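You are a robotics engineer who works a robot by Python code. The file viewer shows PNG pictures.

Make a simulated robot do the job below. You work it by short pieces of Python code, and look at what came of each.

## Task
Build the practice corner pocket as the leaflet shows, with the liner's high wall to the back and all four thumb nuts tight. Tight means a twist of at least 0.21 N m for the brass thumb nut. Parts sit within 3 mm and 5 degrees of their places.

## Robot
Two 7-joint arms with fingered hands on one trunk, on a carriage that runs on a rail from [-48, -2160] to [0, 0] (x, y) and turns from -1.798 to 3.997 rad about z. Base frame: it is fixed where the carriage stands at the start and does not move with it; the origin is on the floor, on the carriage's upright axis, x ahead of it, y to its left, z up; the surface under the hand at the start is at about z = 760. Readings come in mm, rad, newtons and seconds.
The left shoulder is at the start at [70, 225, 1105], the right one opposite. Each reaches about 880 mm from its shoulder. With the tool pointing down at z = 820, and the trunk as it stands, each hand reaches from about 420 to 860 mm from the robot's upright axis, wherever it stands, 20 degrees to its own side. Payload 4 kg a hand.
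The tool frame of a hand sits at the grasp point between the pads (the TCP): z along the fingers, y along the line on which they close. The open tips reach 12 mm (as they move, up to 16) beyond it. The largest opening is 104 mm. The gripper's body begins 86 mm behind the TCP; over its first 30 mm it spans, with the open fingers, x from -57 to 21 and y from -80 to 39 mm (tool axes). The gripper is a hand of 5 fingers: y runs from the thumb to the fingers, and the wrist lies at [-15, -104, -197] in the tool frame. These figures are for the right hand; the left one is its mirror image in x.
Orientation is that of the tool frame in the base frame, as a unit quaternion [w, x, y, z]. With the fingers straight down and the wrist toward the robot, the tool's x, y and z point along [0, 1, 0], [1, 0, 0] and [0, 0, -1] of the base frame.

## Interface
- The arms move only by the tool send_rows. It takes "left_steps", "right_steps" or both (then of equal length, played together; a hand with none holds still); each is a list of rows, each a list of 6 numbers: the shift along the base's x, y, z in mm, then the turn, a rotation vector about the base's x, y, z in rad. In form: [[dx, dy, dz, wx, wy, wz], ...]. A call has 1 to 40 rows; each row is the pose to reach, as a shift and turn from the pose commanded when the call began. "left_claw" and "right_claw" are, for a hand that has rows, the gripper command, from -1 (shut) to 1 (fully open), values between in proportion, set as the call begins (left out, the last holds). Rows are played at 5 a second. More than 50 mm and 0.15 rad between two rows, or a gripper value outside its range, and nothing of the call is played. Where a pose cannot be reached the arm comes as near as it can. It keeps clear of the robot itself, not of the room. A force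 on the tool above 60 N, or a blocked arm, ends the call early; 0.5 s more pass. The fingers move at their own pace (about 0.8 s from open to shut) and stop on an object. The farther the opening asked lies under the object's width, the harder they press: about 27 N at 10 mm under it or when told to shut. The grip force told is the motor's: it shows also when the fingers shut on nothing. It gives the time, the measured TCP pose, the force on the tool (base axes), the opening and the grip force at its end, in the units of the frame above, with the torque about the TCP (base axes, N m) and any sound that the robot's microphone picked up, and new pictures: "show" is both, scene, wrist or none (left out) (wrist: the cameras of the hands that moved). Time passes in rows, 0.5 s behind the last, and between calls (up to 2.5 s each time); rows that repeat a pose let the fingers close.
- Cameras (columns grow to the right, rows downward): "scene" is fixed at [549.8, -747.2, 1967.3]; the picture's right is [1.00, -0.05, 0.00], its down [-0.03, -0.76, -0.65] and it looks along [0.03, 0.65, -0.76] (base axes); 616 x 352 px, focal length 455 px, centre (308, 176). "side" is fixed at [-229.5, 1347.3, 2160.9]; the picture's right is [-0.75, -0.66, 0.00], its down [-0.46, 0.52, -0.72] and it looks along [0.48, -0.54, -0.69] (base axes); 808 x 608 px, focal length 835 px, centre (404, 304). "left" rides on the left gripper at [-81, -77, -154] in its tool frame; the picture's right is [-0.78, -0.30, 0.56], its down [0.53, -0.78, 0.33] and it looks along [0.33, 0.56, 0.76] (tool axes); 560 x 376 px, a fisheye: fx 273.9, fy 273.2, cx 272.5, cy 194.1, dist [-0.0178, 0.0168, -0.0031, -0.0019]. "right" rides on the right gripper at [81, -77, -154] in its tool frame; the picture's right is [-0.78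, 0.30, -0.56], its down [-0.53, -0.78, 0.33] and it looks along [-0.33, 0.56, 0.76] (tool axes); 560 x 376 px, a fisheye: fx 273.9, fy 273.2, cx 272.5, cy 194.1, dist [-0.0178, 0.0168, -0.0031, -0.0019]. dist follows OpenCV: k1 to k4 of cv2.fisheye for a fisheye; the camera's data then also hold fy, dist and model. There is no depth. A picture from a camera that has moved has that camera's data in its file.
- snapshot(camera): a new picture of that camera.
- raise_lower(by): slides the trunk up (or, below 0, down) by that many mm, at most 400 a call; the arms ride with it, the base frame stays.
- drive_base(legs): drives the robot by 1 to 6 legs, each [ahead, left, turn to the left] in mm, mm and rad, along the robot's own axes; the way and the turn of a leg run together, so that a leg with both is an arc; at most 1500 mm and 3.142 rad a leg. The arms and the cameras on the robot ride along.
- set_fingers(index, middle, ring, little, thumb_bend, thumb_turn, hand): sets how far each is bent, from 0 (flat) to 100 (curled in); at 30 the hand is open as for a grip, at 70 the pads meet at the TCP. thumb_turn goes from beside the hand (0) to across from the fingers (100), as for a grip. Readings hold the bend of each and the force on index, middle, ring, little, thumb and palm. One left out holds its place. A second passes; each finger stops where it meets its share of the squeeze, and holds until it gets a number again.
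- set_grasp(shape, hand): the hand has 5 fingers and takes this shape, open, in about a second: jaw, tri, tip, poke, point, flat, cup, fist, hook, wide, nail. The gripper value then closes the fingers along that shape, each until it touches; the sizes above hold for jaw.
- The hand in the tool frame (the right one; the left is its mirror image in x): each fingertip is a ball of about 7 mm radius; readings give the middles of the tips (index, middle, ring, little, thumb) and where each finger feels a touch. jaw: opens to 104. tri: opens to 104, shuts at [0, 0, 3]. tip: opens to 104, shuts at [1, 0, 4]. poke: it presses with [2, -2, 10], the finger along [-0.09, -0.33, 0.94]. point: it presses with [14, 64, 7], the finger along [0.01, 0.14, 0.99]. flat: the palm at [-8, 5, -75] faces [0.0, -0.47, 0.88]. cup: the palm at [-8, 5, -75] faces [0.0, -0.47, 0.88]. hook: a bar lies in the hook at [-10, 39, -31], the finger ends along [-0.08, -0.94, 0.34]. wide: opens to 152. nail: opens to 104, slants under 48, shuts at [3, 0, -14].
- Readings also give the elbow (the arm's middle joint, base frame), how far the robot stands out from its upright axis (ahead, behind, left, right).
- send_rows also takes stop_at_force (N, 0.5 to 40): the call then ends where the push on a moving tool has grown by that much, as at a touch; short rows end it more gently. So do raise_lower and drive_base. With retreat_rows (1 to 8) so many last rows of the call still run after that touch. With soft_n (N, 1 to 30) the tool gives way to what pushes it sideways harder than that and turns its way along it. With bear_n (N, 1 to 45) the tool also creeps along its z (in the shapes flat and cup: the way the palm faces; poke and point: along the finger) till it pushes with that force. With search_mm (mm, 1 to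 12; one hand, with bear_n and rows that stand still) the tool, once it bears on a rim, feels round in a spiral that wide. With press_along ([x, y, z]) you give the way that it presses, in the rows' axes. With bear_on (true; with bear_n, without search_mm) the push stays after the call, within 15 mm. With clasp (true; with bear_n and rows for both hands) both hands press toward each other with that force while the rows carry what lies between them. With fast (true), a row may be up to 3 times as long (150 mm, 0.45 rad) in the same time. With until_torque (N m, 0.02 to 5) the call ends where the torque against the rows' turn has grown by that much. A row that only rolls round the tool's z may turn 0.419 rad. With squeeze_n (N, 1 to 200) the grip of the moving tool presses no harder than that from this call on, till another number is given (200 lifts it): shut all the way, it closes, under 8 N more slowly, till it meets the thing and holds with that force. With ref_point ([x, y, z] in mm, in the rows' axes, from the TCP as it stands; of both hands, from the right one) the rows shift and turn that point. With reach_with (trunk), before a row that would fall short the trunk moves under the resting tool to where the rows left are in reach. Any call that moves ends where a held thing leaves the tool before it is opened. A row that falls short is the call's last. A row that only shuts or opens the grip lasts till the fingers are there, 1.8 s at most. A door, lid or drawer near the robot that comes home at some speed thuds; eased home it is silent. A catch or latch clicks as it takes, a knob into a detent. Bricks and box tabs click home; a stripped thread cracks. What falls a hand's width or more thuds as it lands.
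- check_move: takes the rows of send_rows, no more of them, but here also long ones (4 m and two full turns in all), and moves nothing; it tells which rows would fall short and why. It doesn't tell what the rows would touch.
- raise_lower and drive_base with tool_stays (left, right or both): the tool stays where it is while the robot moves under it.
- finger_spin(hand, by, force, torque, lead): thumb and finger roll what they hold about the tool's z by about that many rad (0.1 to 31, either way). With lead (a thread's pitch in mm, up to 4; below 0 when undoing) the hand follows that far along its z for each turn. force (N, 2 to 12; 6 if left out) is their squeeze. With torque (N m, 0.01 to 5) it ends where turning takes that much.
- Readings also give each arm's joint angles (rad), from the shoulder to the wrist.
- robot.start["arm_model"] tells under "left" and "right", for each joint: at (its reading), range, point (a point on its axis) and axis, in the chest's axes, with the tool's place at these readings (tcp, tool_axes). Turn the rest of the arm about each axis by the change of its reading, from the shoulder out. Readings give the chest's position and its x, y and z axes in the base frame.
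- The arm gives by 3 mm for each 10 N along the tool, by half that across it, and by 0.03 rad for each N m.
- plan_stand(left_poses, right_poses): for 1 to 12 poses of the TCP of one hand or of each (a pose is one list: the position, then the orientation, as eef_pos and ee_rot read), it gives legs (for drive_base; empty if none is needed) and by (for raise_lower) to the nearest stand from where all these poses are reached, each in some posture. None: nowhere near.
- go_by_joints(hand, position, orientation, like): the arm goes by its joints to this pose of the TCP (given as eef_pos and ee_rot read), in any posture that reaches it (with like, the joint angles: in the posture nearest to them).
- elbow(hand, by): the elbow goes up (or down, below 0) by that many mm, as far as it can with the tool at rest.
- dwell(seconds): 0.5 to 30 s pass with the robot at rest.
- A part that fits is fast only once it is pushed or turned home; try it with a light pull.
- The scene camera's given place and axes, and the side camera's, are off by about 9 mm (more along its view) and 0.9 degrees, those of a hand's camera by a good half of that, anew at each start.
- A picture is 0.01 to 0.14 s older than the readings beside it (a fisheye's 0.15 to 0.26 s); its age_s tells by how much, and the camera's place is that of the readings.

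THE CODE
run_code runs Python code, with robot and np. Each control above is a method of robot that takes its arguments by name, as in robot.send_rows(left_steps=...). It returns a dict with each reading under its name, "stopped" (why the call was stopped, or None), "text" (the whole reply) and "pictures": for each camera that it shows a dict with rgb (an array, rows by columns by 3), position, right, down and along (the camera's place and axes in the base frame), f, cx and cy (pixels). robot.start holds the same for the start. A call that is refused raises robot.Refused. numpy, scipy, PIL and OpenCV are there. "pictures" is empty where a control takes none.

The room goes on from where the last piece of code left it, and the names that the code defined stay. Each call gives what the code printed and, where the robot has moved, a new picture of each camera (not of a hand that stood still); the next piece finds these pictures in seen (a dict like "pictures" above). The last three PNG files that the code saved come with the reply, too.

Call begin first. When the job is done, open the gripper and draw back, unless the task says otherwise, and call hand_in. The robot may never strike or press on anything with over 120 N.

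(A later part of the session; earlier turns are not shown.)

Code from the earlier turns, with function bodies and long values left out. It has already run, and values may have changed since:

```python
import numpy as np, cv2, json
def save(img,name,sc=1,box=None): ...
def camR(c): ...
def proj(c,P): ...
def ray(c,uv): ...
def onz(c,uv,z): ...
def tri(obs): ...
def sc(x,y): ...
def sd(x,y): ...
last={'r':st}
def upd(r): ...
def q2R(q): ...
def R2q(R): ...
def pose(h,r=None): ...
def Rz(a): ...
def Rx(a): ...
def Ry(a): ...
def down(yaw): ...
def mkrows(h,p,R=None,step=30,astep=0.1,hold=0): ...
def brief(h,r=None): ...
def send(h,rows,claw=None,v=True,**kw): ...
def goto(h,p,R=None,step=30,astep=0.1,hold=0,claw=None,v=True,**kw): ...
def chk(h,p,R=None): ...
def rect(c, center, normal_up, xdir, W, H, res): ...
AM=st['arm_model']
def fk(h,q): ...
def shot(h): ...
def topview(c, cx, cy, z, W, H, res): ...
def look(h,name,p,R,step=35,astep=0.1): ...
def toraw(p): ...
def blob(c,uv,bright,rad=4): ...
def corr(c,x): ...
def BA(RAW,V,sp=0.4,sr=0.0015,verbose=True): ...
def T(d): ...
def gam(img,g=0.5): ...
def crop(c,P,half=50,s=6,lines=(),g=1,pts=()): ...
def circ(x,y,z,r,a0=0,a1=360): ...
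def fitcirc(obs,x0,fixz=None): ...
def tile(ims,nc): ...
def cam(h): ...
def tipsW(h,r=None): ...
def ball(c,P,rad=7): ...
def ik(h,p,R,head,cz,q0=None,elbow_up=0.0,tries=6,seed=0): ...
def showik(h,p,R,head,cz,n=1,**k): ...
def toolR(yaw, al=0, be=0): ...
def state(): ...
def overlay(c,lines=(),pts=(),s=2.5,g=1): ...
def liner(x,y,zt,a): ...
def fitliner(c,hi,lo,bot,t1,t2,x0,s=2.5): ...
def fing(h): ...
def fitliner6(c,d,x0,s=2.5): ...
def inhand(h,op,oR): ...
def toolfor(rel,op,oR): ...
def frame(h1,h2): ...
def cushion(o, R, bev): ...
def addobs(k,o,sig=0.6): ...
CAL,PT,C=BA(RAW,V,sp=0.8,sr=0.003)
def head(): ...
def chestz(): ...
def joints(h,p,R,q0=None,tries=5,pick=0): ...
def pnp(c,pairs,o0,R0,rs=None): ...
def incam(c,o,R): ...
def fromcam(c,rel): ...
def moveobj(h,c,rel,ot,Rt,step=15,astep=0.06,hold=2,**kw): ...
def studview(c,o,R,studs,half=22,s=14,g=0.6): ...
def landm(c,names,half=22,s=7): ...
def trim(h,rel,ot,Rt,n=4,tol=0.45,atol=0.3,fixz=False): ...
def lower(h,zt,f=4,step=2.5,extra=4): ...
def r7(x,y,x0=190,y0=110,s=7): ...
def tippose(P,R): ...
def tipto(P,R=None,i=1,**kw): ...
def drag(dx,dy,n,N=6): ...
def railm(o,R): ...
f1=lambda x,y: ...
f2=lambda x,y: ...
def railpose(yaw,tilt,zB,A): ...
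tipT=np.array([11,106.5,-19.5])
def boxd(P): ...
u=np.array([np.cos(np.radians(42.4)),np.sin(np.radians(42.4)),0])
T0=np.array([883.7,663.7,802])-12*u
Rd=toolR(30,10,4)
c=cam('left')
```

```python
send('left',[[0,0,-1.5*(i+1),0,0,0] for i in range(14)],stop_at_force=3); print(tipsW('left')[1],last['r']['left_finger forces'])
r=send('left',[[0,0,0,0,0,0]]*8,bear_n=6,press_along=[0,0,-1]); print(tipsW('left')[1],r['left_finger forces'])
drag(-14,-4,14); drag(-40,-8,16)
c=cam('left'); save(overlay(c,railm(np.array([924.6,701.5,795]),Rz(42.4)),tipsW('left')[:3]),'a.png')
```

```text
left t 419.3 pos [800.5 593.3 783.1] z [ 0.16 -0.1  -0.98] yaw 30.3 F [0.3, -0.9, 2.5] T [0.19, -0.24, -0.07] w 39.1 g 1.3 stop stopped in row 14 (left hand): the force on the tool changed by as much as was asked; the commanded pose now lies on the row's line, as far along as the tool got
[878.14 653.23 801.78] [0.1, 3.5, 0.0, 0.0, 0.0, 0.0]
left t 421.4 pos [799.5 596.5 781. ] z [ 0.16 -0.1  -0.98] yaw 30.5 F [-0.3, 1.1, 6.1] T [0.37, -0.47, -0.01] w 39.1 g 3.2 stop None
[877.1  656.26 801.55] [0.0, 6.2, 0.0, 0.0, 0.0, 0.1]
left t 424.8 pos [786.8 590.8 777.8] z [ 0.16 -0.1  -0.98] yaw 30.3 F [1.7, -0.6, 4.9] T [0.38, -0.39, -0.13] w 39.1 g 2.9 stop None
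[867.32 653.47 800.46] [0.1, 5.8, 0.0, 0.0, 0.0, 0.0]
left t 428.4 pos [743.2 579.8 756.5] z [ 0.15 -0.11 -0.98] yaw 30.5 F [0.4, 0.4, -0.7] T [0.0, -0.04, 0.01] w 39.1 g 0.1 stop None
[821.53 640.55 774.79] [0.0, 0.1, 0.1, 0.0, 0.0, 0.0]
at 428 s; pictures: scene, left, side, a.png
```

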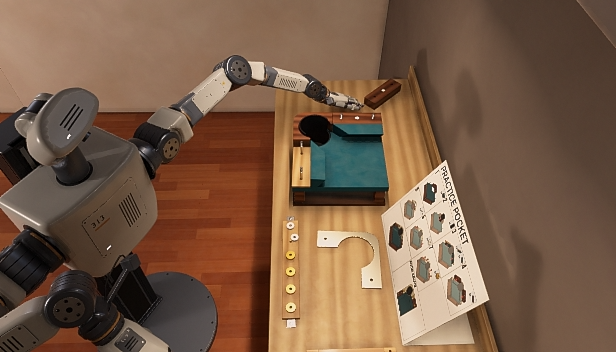

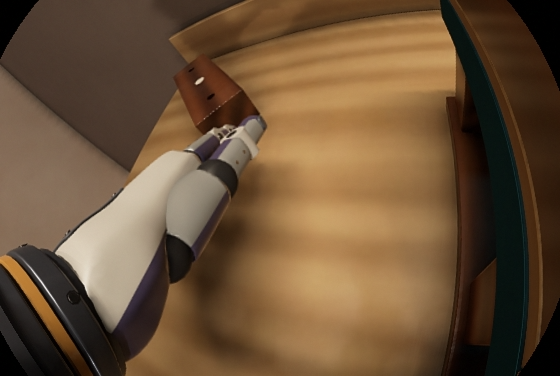

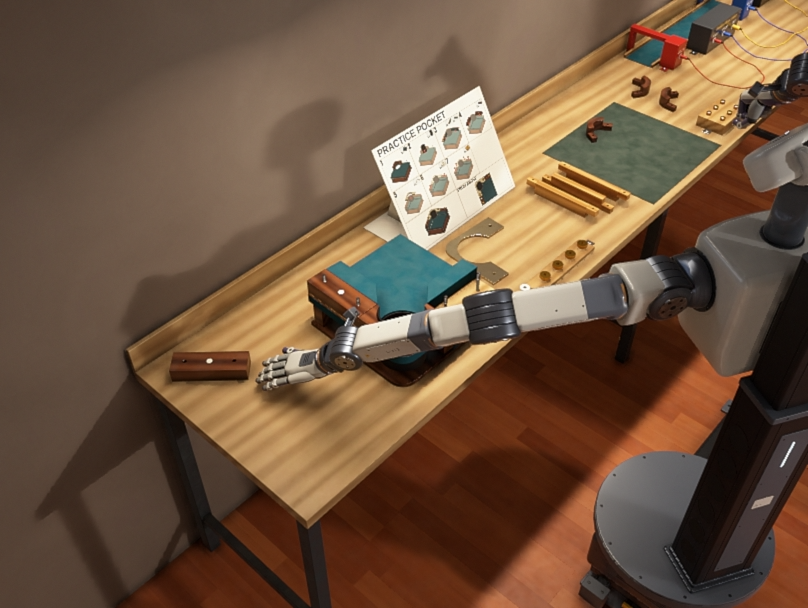

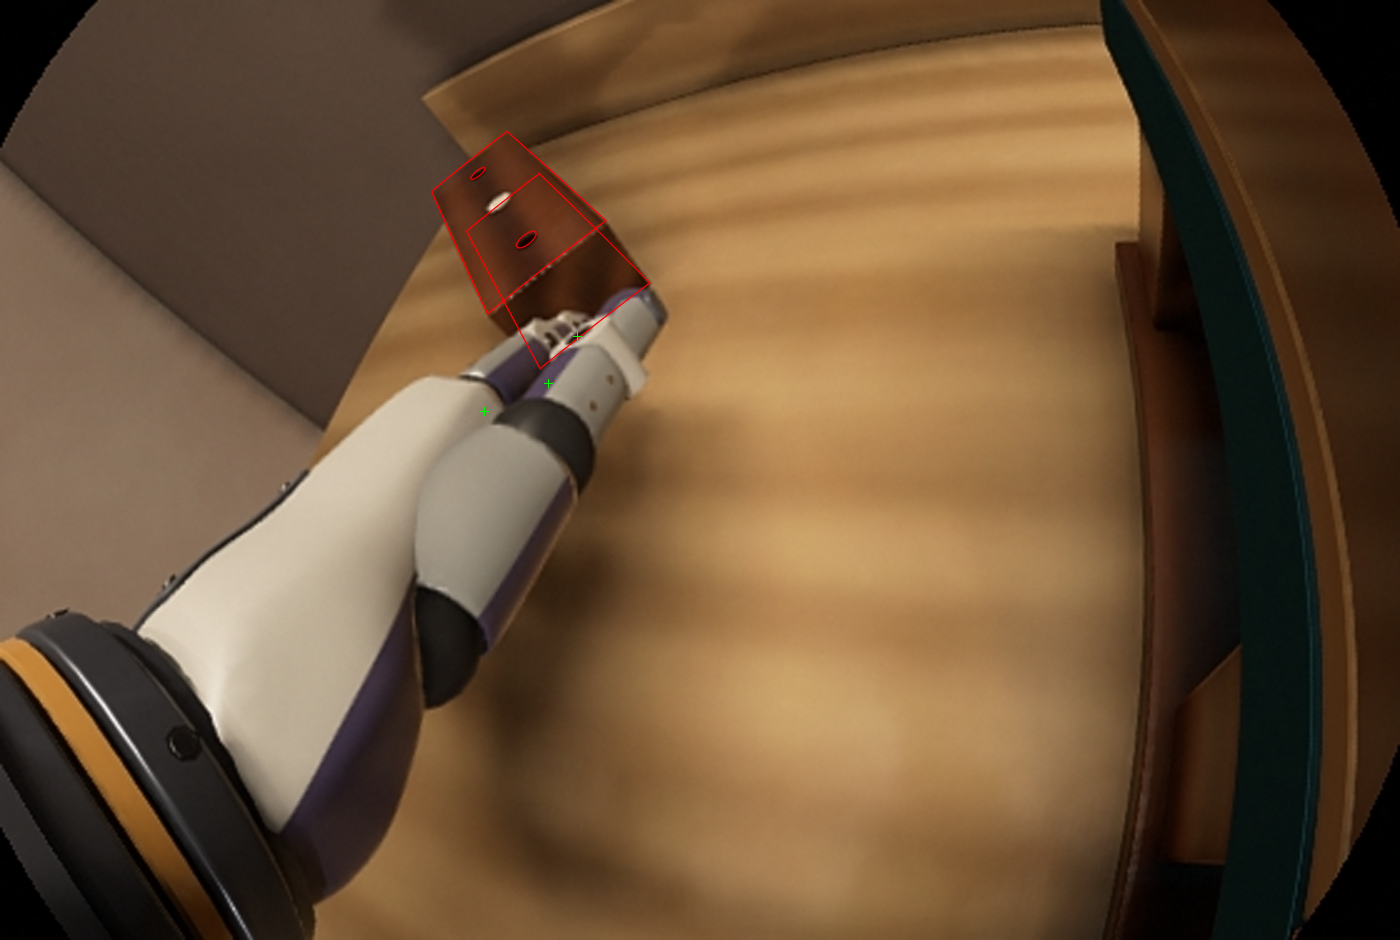

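```python
print('cam now',c['position'],boxd(c['position']))
send('left',[[0,0,15,0,0,0],[0,0,30,0,0,0],[0,0,50,0,0,0]])
upd(robot.set_fingers(middle=0,hand='left')); upd(robot.dwell(seconds=0.5)); fing('left')
T0=np.array([883.7,664.3,802])
tips=np.array(last['r']['left_fingertips']); tipT=tips[1]
for yaw,al,be in [(30,10,4),(27,4,9),(25,3,9),(24,0,9),(24,4,10),(22,2,11),(22,4,13)]:
    R=toolR(yaw,al,be); p=T0-R@tipT; cp=p+R@np.array([-81,-77,-154]); w=p+R@np.array([15,-104,-197])
    dd=min(boxd(cp+np.array([-s,0,0])) for s in range(0,250,10))
    print((yaw,al,be),'cam',np.round(cp),'clear %.0f'%dd,'wrist',np.round(w),'r %.0f'%np.hypot(*w[:2]),'tips z',np.round((p+tips@R.T)[:,2],1))
    showik('left',p,R,head(),chestz(),q0=[1.3,1,-1,1.0,1.3,-1.3,0.3],tries=2)
```

```text
cam now [697.28 485.26 916.46] 26.083984010006013
left t 429.5 pos [743.1 578.6 806.4] z [ 0.15 -0.11 -0.98] yaw 30.5 F [0.1, -0.4, -0.1] T [-0.02, 0.0, 0.0] w 39.1 g 0.0 stop None
  bend [0.0, 0.0, 0.0, 1.0, 32.0, 0.0] ff [0.0, 0.0, 0.1, 0.0, 0.0, 0.1] w 39.1 g 0.1
  tips [[-11.8, 95.7, -23.6], [11.0, 109.1, -23.0], [33.2, 97.3, -23.9], [55.7, 75.2, -36.3], [-41.1, 57.1, -47.3]]
(30, 10, 4) cam [750. 506. 934.] clear 47 wrist [673. 579. 958.] r 888 tips z [805.6 802.  798.2 805.  831.3]
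err 2.5 margin 0.09 [ 0.85  1.25 -0.68  0.12  1.68 -0.7  -0.23] elbow [ 432.  372. 1019.] wrist [671. 576. 957.]
(27, 4, 9) cam [740. 496. 908.] clear 27 wrist [666. 569. 940.] r 875 tips z [802.1 802.  799.5 806.7 821.5]
err 0.0 margin 0.35 [ 0.43  1.3  -0.33  0.38  1.51 -0.58 -0.09] elbow [ 401.  398. 1004.] wrist [665. 568. 940.]
(25, 3, 9) cam [735. 499. 907.] clear 31 wrist [664. 574. 940.] r 877 tips z [801.7 802.  799.9 807.5 820.6]
err 0.0 margin 0.30 [ 0.46  1.28 -0.26  0.33  1.48 -0.61 -0.21] elbow [ 405.  394. 1002.] wrist [663. 574. 940.]
(24, 0, 9) cam [734. 497. 902.] clear 29 wrist [665. 571. 941.] r 877 tips z [800.5 802.  801.  809.8 817.9]
err 0.0 margin 0.32 [ 0.45  1.29 -0.31  0.36  1.48 -0.59 -0.19] elbow [ 403.  396. 1004.] wrist [664. 571. 941.]
(24, 4, 10) cam [730. 503. 905.] clear 34 wrist [659. 579. 936.] r 877 tips z [801.9 802.  799.3 806.1 820.5]
err 0.0 margin 0.28 [ 0.44  1.26 -0.13  0.31  1.45 -0.61 -0.29] elbow [404. 393. 997.] wrist [658. 579. 936.]
(22, 2, 11) cam [724. 504. 898.] clear 36 wrist [656. 581. 932.] r 876 tips z [800.8 802.  799.9 807.  817.7]
err 0.0 margin 0.27 [ 0.43  1.26 -0.12  0.31  1.49 -0.59 -0.37] elbow [403. 393. 996.] wrist [655. 581. 932.]
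(22, 4, 13) cam [720. 506. 894.] clear 37 wrist [650. 583. 923.] r 874 tips z [801.2 802.  798.7 804.2 817.6]
err 0.0 margin 0.29 [ 0.36  1.24 -0.03  0.32  1.52 -0.56 -0.4 ] elbow [398. 395. 989.] wrist [650. 583. 923.]
at 431 s; pictures: scene, left, side
```

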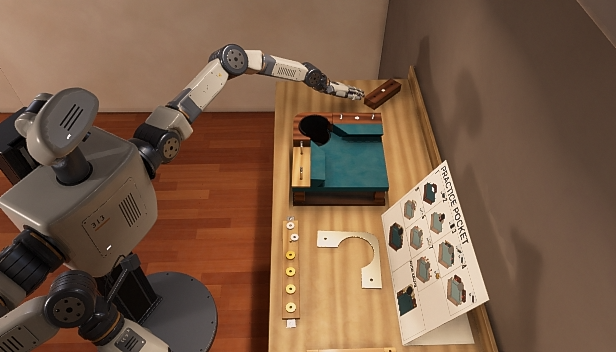

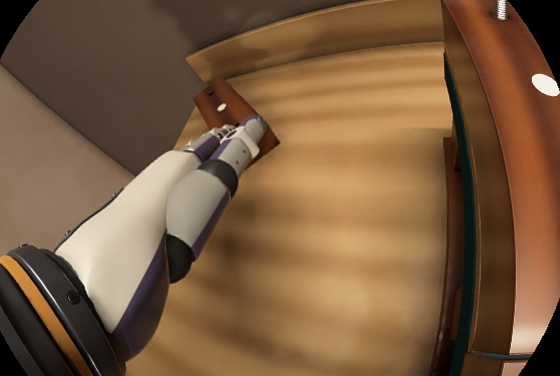

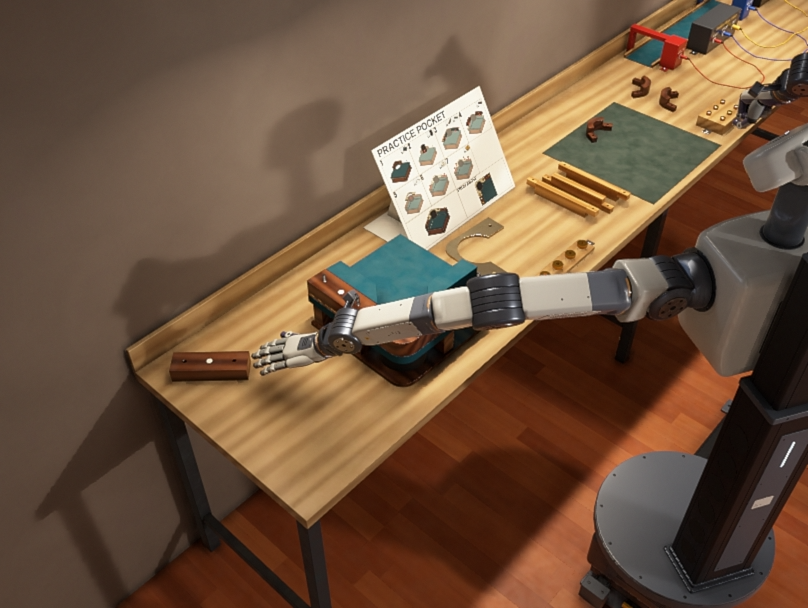

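```python
upd(robot.set_fingers(middle=2,hand='left')); upd(robot.dwell(seconds=0.5)); fing('left')
Rd=toolR(25,2,10)
tipto(T0+[-30,-15,40],Rd,step=15,astep=0.06); tipto(T0+[0,0,12],Rd,step=10,hold=2); print(tipsW('left'))
e=T0[:2]-tipsW('left')[1][:2]; print(e)
send('left',[[e[0],e[1],-1.5*(i+1),0,0,0] for i in range(14)],stop_at_force=3); print(tipsW('left')[1],last['r']['left_finger forces'])
r=send('left',[[0,0,0,0,0,0]]*8,bear_n=6,press_along=[0,0,-1]); print(tipsW('left')[1],r['left_finger forces'])
drag(-11,-4,12)
c=cam('left'); print(c['position'],boxd(c['position'])); save(overlay(c,railm(np.array([924.6,701.5,795]),Rz(42.4)),tipsW('left')[:3]),'a.png')
```

```text
bend [0.0, 2.0, 0.0, 1.0, 32.0, 0.0] ff [0.0, 0.1, 0.0, 0.0, 0.1, 0.0] w 39.1 g 0.1
  tips [[-11.8, 95.7, -23.6], [10.8, 104.2, -16.4], [33.2, 97.3, -23.9], [55.7, 75.2, -36.3], [-41.1, 57.1, -47.3]]
left t 434.1 pos [768.9 596.7 807.1] z [ 0.17  0.04 -0.98] yaw 25.9 F [0.1, 0.2, -0.3] T [0.0, 0.01, 0.01] w 39.1 g 0.0 stop None
left t 435.7 pos [797.2 612.3 780.6] z [ 0.17  0.04 -0.98] yaw 25.1 F [-0.6, 0.2, -0.2] T [0.03, -0.02, 0.01] w 39.1 g 0.2 stop None
[[883.53 640.53 820.65]
 [882.88 664.9  814.3 ]
 [866.08 682.03 819.77]
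 [834.84 692.69 827.46]
 [857.34 596.8  838.3 ]]
[ 0.82 -0.6 ]
left t 439.0 pos [798.2 613.1 763.3] z [ 0.18  0.05 -0.98] yaw 24.7 F [0.2, 0.1, 0.8] T [0.02, -0.08, -0.03] w 39.1 g 0.7 stop stopped in row 14 (left hand): the force on the tool changed by as much as was asked; the commanded pose now lies on the row's line, as far along as the tool got
[883.75 665.92 799.03] [0.0, 1.3, 0.1, 0.0, 0.0, 0.0]
left t 441.2 pos [800.8 614.8 762.2] z [ 0.19  0.06 -0.98] yaw 25.0 F [-2.7, -1.3, 5.5] T [0.34, -0.55, -0.01] w 39.1 g 3.6 stop None
[886.97 666.61 799.55] [0.1, 7.6, 0.0, 0.0, 0.0, 0.1]
left t 444.2 pos [791.9 609.8 760.3] z [ 0.19  0.06 -0.98] yaw 24.9 F [3.0, 1.1, 6.1] T [0.29, -0.39, -0.04] w 39.1 g 3.6 stop None
[878.2  662.51 799.56] [0.0, 7.9, 0.1, 0.0, 0.1, 0.0]
[728.78 491.3  900.54] 31.518348310688822
at 444 s; pictures: scene, left, side, a.png
```

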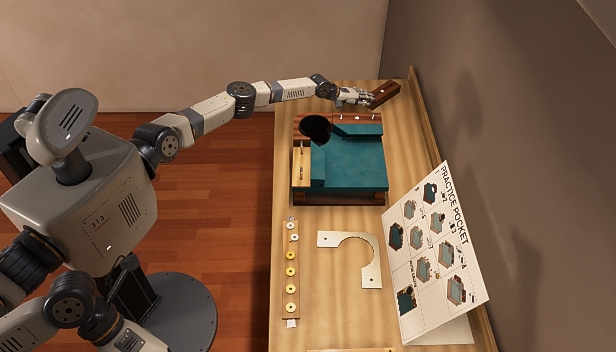

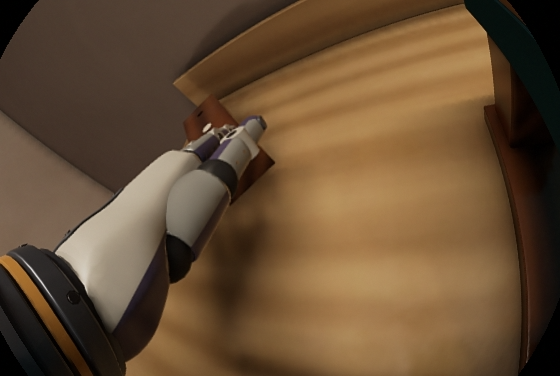

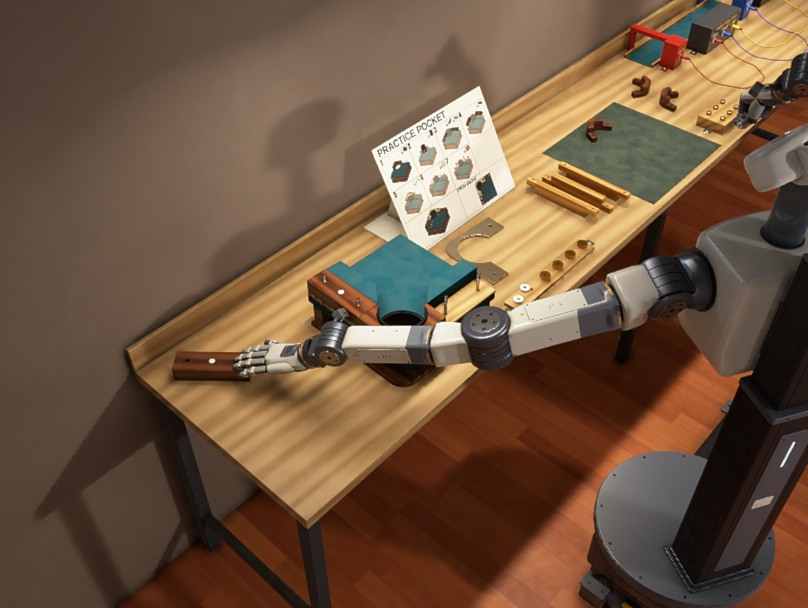

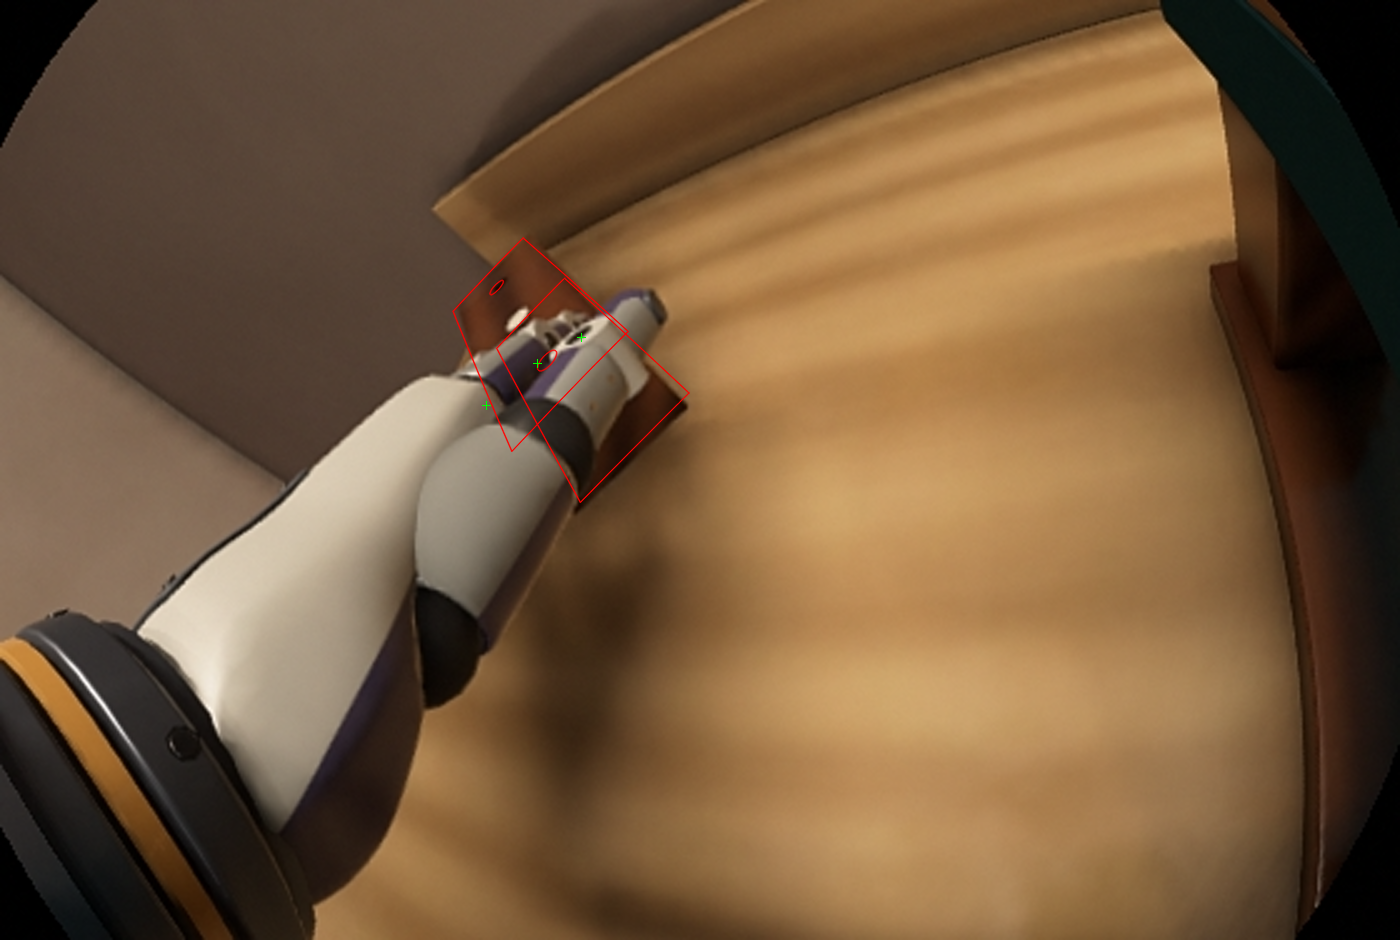

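```python
for dx,dy,n in [(-25,0,16),(-50,3,22),(-60,4,24)]:
    r=drag(dx,dy,n)
    tz=tipsW('left')[1][2]; p,R=pose('left'); print('camclear',boxd(p+R@np.array([-81,-77,-154])))
    if tz>801 or tz<797.5 or r['stopped']: break
state()
```

```text
left t 447.9 pos [766.9 609.2 760.1] z [ 0.19  0.06 -0.98] yaw 24.8 F [2.9, 1.0, 6.2] T [0.24, -0.35, -0.09] w 39.1 g 3.8 stop None
[852.4  660.02 799.61] [0.1, 8.0, 0.2, 0.0, 0.1, 0.0]
camclear 34.03443474908801
left t 452.6 pos [716.2 611.6 759.3] z [ 0.19  0.06 -0.98] yaw 24.8 F [3.5, -0.1, 6.1] T [0.34, -0.42, -0.2] w 39.1 g 4.2 stop None
[803.32 661.57 798.97] [0.0, 8.3, 0.1, 0.1, 0.0, 0.0]
camclear 33.72097039156799
left t 458.2 pos [655.5 615.3 760.3] z [ 0.19  0.06 -0.98] yaw 24.7 F [4.2, 0.2, 8.0] T [0.38, -0.39, -0.2] w 39.1 g 4.6 stop None
[742.74 663.88 799.68] [0.1, 7.4, 2.2, 0.0, 0.0, 0.0]
camclear 34.18098527584894
base [-2.8, -1.1, -0.56] deg -32.1 chest [-1.0, -1.3, 1084.7] stop None
   left [655.5, 615.3, 760.3] q [0.84, 1.874, -1.798, 1.222, 2.845, 0.014, -0.562] elb [300.0, 466.8, 1137.8]
   right [285.9, -449.7, 1100.2] q [2.334, 1.025, -1.754, 2.065, -1.557, 1.471, -2.115] elb [-89.2, -541.6, 1213.4]
at 458 s; pictures: scene, left, side
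```

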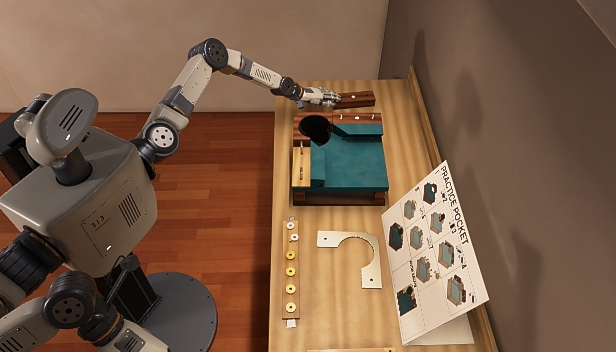

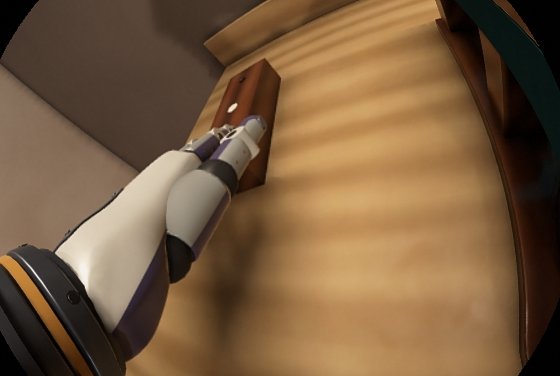

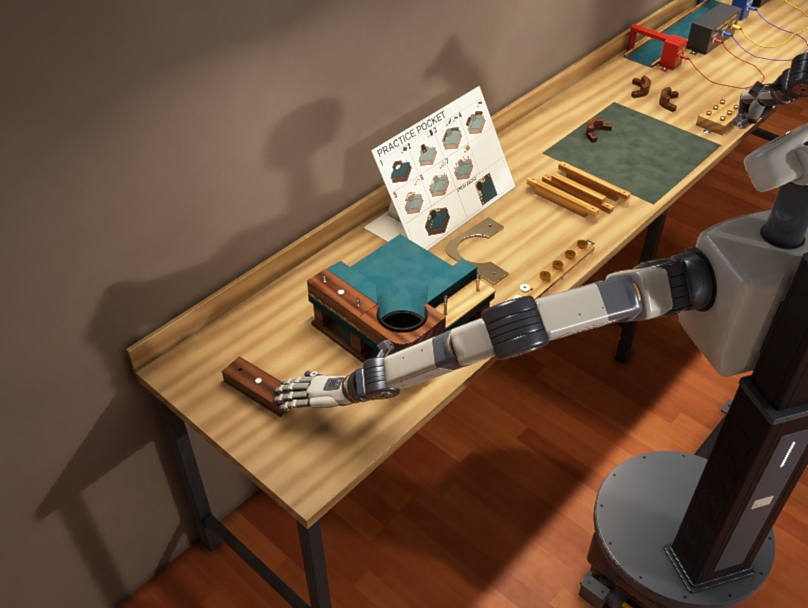

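```python
print(np.round(np.array(AM['left']['range']),2).tolist())
p,R=pose('left'); r=chk('left',p+[-135,0,0],R)
if 'every row is in reach' in r['text']:
  for dx,dy,n in [(-45,2,20),(-45,0,20),(-45,-3,20)]:
    r=drag(dx,dy,n)
    tz=tipsW('left')[1][2]; p,R=pose('left'); print('camclear',boxd(p+R@np.array([-81,-77,-154])),r['left_joints'] if 'left_joints' in r else '')
    if tz>801.2 or tz<797.5 or r['stopped']: break
state()
```

```text
[[-1.15, 2.97], [-0.4, 2.57], [-2.57, 2.57], [0.03, 2.51], [-2.86, 2.86], [-2.01, 2.01], [-3.0, 3.0]]
every row is in reach
left fingertips at the last pose, as now bent (base frame): [[605.0, 643.0, 796.0], [606.0, 664.0, 791.0], [587.0, 685.0, 794.0], [556.0, 695.0, 802.0], [578.0, 600.0, 813.0]]
left t 462.9 pos [610.2 616.7 758.9] z [ 0.19  0.06 -0.98] yaw 24.7 F [2.2, -0.9, 5.8] T [0.24, -0.4, -0.14] w 39.1 g 3.5 stop None
[697.6  665.36 797.84] [0.0, 8.3, 0.0, 0.1, 0.0, 0.0]
camclear 34.11790515043724 
left t 467.4 pos [564.9 617.4 760.3] z [ 0.19  0.06 -0.98] yaw 24.7 F [2.9, 0.4, 5.5] T [0.27, -0.38, -0.11] w 39.1 g 4.5 stop None
[652.08 664.98 799.44] [0.0, 7.5, 0.9, 0.1, 0.1, 0.1]
camclear 60.23619975161981 
left t 471.9 pos [520.6 615.8 760.7] z [ 0.19  0.06 -0.98] yaw 24.5 F [2.0, -0.1, 6.8] T [0.38, -0.47, -0.18] w 39.1 g 4.6 stop None
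[607.92 663.04 799.93] [0.0, 7.7, 1.1, 0.0, 0.0, 0.0]
camclear 99.3605810322896 
base [-2.8, -1.1, -0.56] deg -32.1 chest [-0.7, -1.2, 1084.7] stop None
   left [520.6, 615.8, 760.7] q [1.143, 2.231, -2.059, 1.58, 2.63, 0.094, -0.602] elb [174.0, 487.6, 1157.8]
   right [286.2, -449.6, 1100.2] q [2.334, 1.025, -1.754, 2.065, -1.557, 1.471, -2.115] elb [-89.2, -541.6, 1213.4]
at 472 s; pictures: scene, left, side
```

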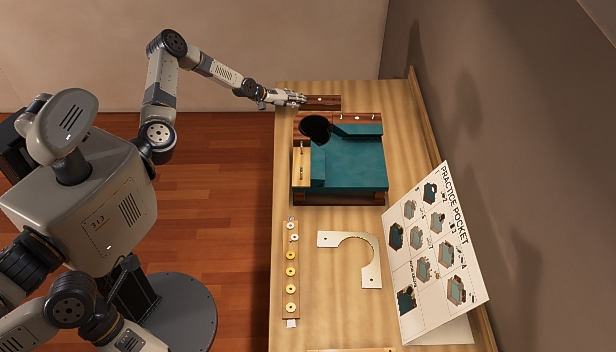

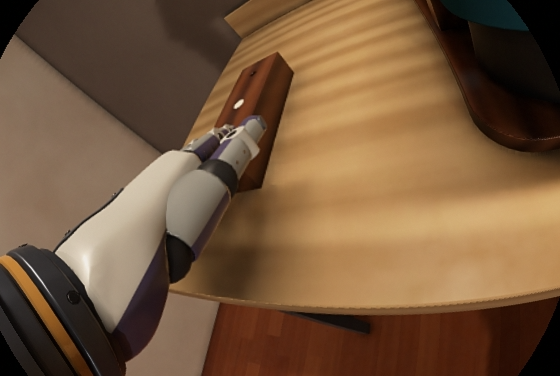

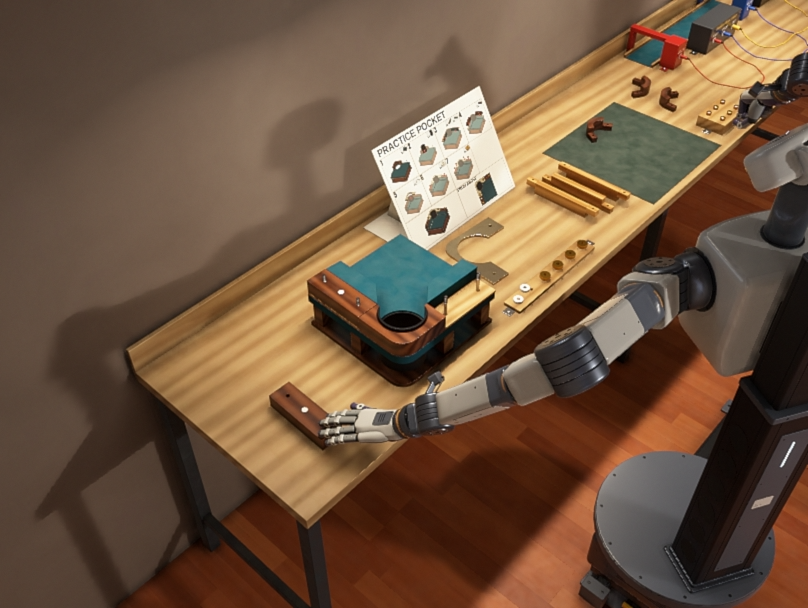

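```python
send('left',[[0,0,4,0,0,0],[0,0,10,0,0,0],[0,0,25,0,0,0],[0,0,50,0,0,0],[0,0,90,0,0,0],[0,0,130,0,0,0]])
goto('left',[600,640,920],toolR(50))
upd(robot.set_grasp(shape='tri',hand='left'))
r=chk('left',[663,663,880],toolR(90))
goto('left',[663,663,880],toolR(90),claw=0.6,hold=2); state()
c=cam('left'); save(overlay(c,railm(np.array([663,663,795]),Rz(0))),'a.png')
```

```text
left t 473.8 pos [518.3 614.9 886.4] z [ 0.17  0.05 -0.98] yaw 24.8 F [0.4, -0.7, -1.0] T [-0.05, -0.01, -0.02] w 39.1 g 0.0 stop None
left t 475.3 pos [601.5 639.  919. ] z [-0. -0. -1.] yaw 50.3 F [0.1, 0.2, 0.6] T [-0.02, -0.02, -0.01] w 39.1 g 0.1 stop None
every row is in reach
left fingertips at the last pose, as now bent (base frame): [[671.0, 723.0, 878.0], [653.0, 724.0, 876.0], [637.0, 656.0, 929.0], [625.0, 654.0, 936.0], [672.0, 610.0, 877.0]]
left t 478.3 pos [660.8 661.5 881.9] z [ 0.   -0.01 -1.  ] yaw 89.9 F [0.6, -0.2, -0.1] T [0.0, -0.01, 0.03] w 84.3 g 0.0 stop None
base [-2.8, -1.1, -0.56] deg -32.1 chest [-0.1, 0.7, 1084.5] stop None
   left [660.8, 661.5, 881.9] q [-0.585, 2.051, -0.881, 0.84, 2.407, -0.81, 1.283] elb [416.3, 365.8, 1198.9]
   right [286.4, -447.4, 1100.9] q [2.334, 1.025, -1.754, 2.065, -1.557, 1.471, -2.115] elb [-87.4, -540.7, 1218.2]
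at 478 s; pictures: scene, left, side, a.png
```

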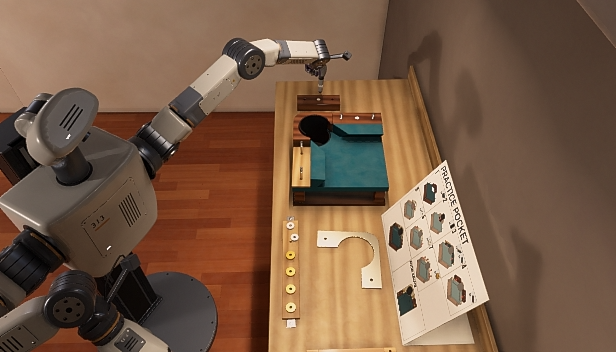

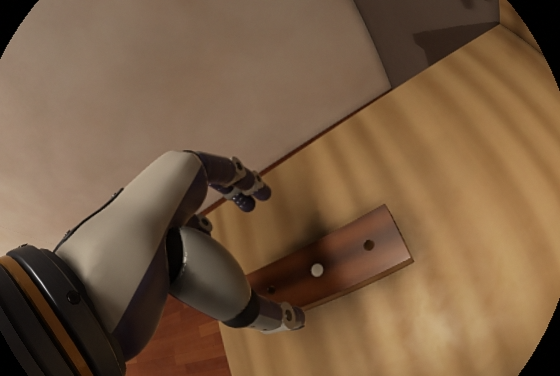

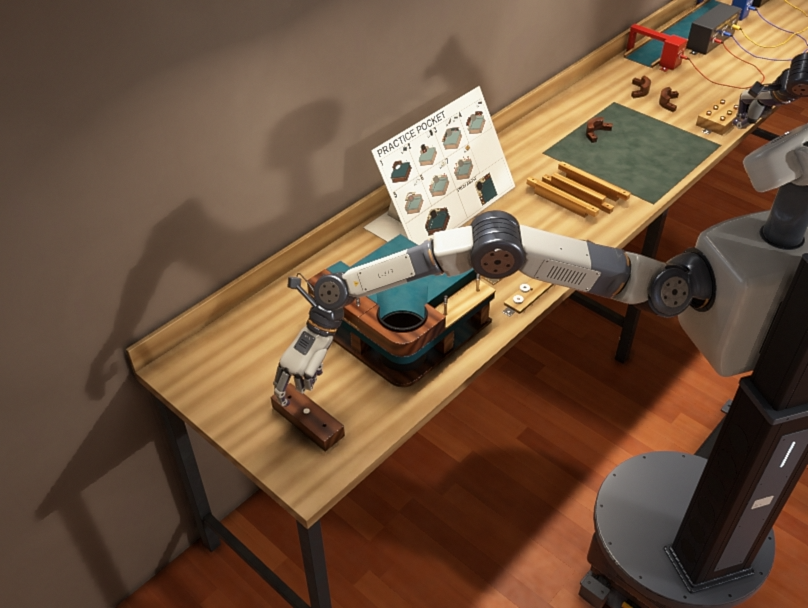

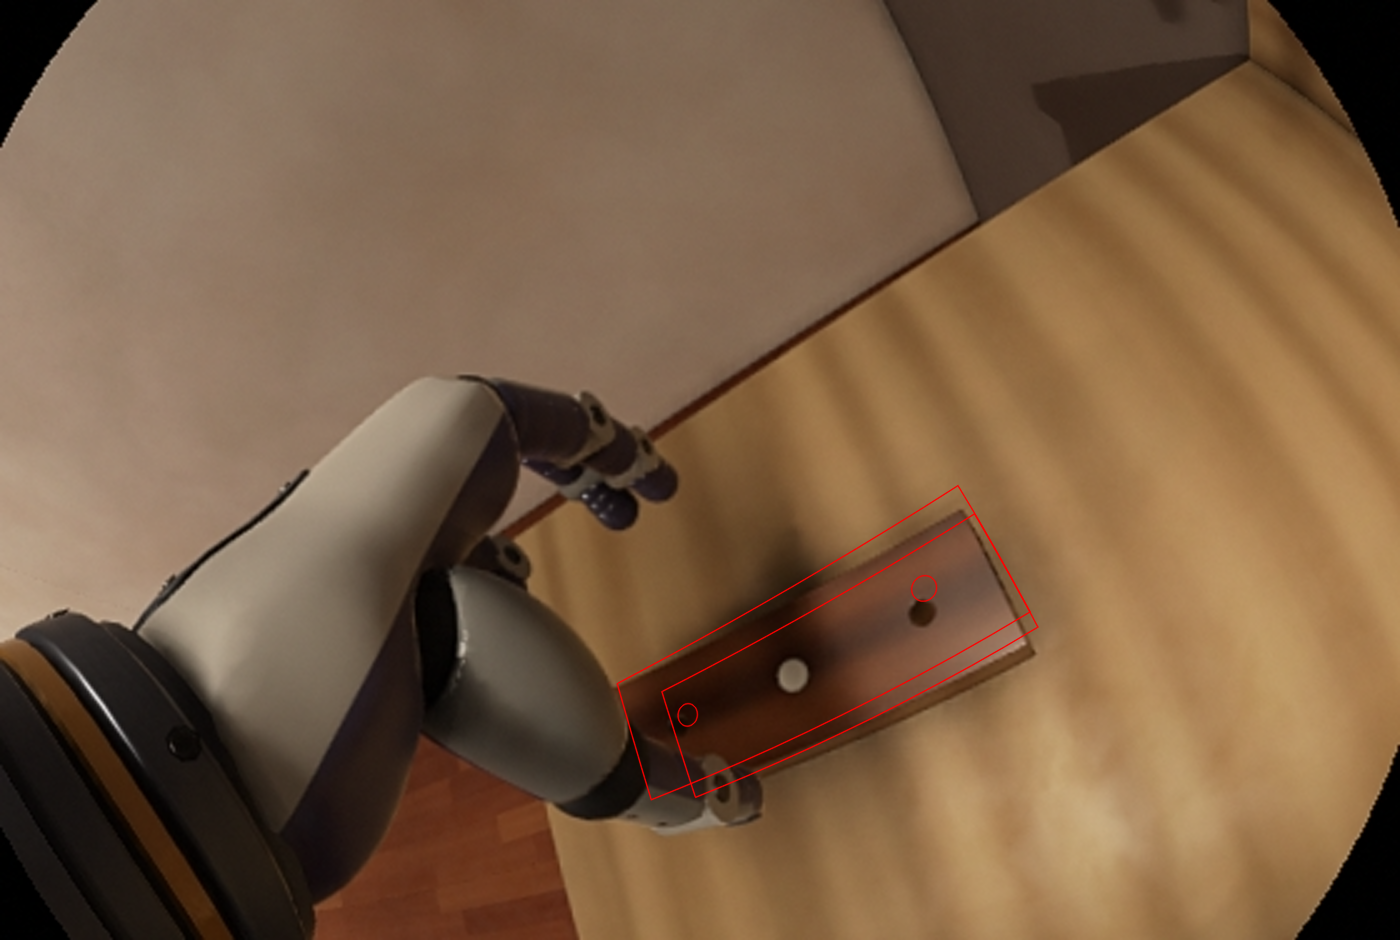

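```python
hf=onz(c,blob(c,toraw((922,612)),False,rad=7),795); dt=onz(c,blob(c,toraw((793,675)),True,rad=8),795); hn=onz(c,blob(c,toraw((680,724)),False,rad=5),795)
print(hf,dt,hn,np.linalg.norm(hf-hn))
o2,R2=frame(hn,hf); o2=dt; a2=np.degrees(np.arctan2(R2[1,0],R2[0,0])); print(a2); fing('left')
Rg=toolR(90+a2); 
goto('left',[o2[0],o2[1],825],Rg,step=20,hold=2)
c=cam('left'); dt=onz(c,blob(c,proj(c,dt)[0],True,rad=10),795); print(dt)
goto('left',[dt[0],dt[1],790],Rg,step=8,hold=2,stop_at_force=5)
p,R=pose('left'); e=np.array([dt[0],dt[1],790])-p; print(e)
if np.linalg.norm(e)>1: goto('left',[dt[0],dt[1],790],Rg,step=8,hold=2)
c=cam('left'); save(overlay(c,railm(dt,R2)),'a.png'); print(tipsW('left')); state()
```

```text
[713.06 655.36 795.  ] [657.49 657.59 795.  ] [602.36 660.35 795.  ] 110.81683573728566
-2.5787411366385653
  bend [38.0, 38.0, 95.0, 96.0, 37.0, 98.0] ff [0.0, 0.0, 0.0, 0.1, 0.0, 0.1] w 84.3 g 0.0
  tips [[-7.9, 49.0, 3.3], [8.9, 48.7, 4.2], [25.6, -6.4, -54.6], [36.9, -8.0, -60.9], [0.1, -49.9, 2.9]]
left t 479.5 pos [658.1 659.5 821.6] z [ 0.  0. -1.] yaw 87.9 F [0.6, 0.2, 0.2] T [-0.01, -0.01, 0.0] w 84.3 g 0.1 stop None
[658.96 658.45 795.  ]
left t 481.4 pos [658.8 659.5 791.6] z [-0. -0. -1.] yaw 87.4 F [0.4, 0.1, -0.8] T [0.01, -0.04, -0.01] w 84.3 g 0.1 stop None
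[ 0.16 -1.05 -1.6 ]
left t 482.1 pos [659.  656.8 789.1] z [-0. -0. -1.] yaw 87.4 F [0.4, -0.3, 0.5] T [-0.03, 0.03, -0.01] w 84.3 g 0.1 stop None
[[669.14 705.37 785.6 ]
 [652.35 705.84 784.7 ]
 [633.14 651.8  843.72]
 [621.78 650.75 850.03]
 [656.61 606.95 786.4 ]]
base [-2.8, -1.1, -0.56] deg -32.1 chest [-0.4, -0.8, 1083.5] stop None
   left [659.0, 656.8, 789.1] q [-0.792, 1.937, -0.67, 0.846, 2.269, -0.684, 1.398] elb [425.0, 377.0, 1149.1]
   right [286.7, -447.2, 1100.9] q [2.335, 1.023, -1.752, 2.061, -1.553, 1.473, -2.119] elb [-84.8, -541.7, 1216.9]
at 482 s; pictures: scene, left, side, a.png
```

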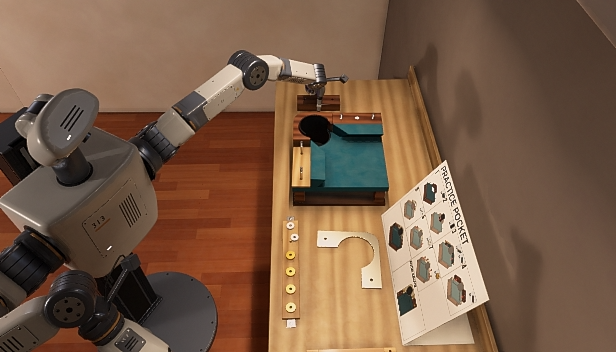

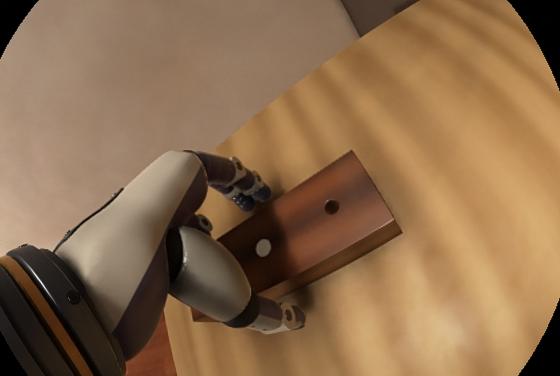

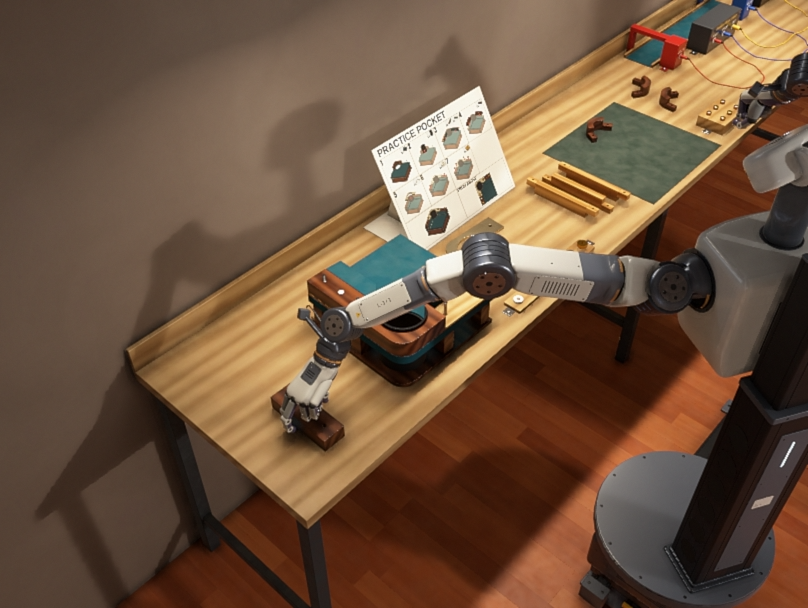

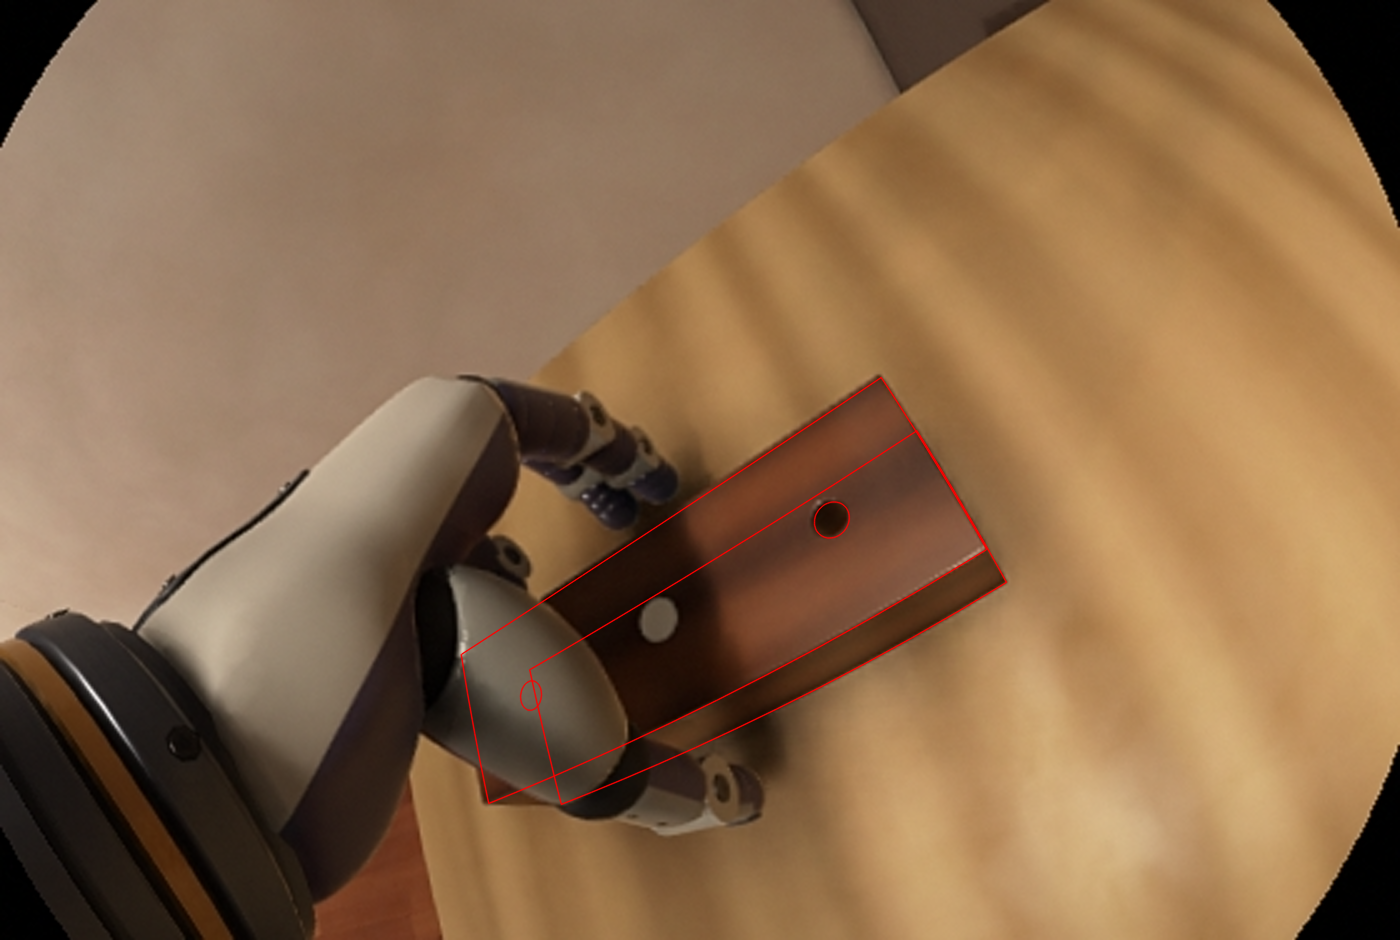

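```python
send('left',[[0,1,0.5,0,0,0]]*8,claw=-1,squeeze_n=20); fing('left')
c0=cam('left')
send('left',[[0,0,3*(i+1),0,0,0] for i in range(5)]+[[0,0,15+10*(i+1),0,0,0] for i in range(5)]+[[0,0,65,0,0,0]]*3); fing('left')
c=cam('left'); save(overlay(c,g=0.7),'a.png')
```

```text
left t 484.2 pos [659.4 660.  790.7] z [ 0.  0. -1.] yaw 87.3 F [0.8, 1.0, 0.0] T [0.0, 0.01, 0.03] w 48.3 g 20.1 stop None
  bend [52.0, 52.0, 99.0, 99.0, 52.0, 100.0] ff [10.1, 9.7, 0.1, 0.1, 19.1, 0.1] w 48.3 g 20.1
  tips [[-9.0, 31.2, 3.3], [9.3, 31.4, 4.4], [25.4, -6.3, -61.1], [35.7, -7.2, -65.8], [0.0, -35.2, 2.5]]
   left_touch [[-9.1, 25.6, 3.9], [9.1, 26.1, 4.1], None, None, [0.2, -30.1, 3.0]]
left t 487.0 pos [659.6 659.  856.4] z [ 0.  0. -1.] yaw 87.3 F [-0.1, 0.5, -2.9] T [-0.01, 0.01, -0.01] w 48.0 g 20.1 stop None
  bend [52.0, 52.0, 100.0, 100.0, 52.0, 100.0] ff [9.9, 9.3, 0.1, 0.1, 19.3, 0.0] w 48.0 g 20.1
  tips [[-7.6, 29.2, 4.6], [8.1, 31.4, 3.9], [24.6, -4.5, -65.4], [36.2, -5.8, -70.3], [0.0, -35.2, 2.5]]
   left_touch [[-8.4, 25.8, 4.8], [7.9, 26.1, 4.0], None, None, [0.1, -29.9, 2.9]]
at 487 s; pictures: scene, left, side, a.png
```

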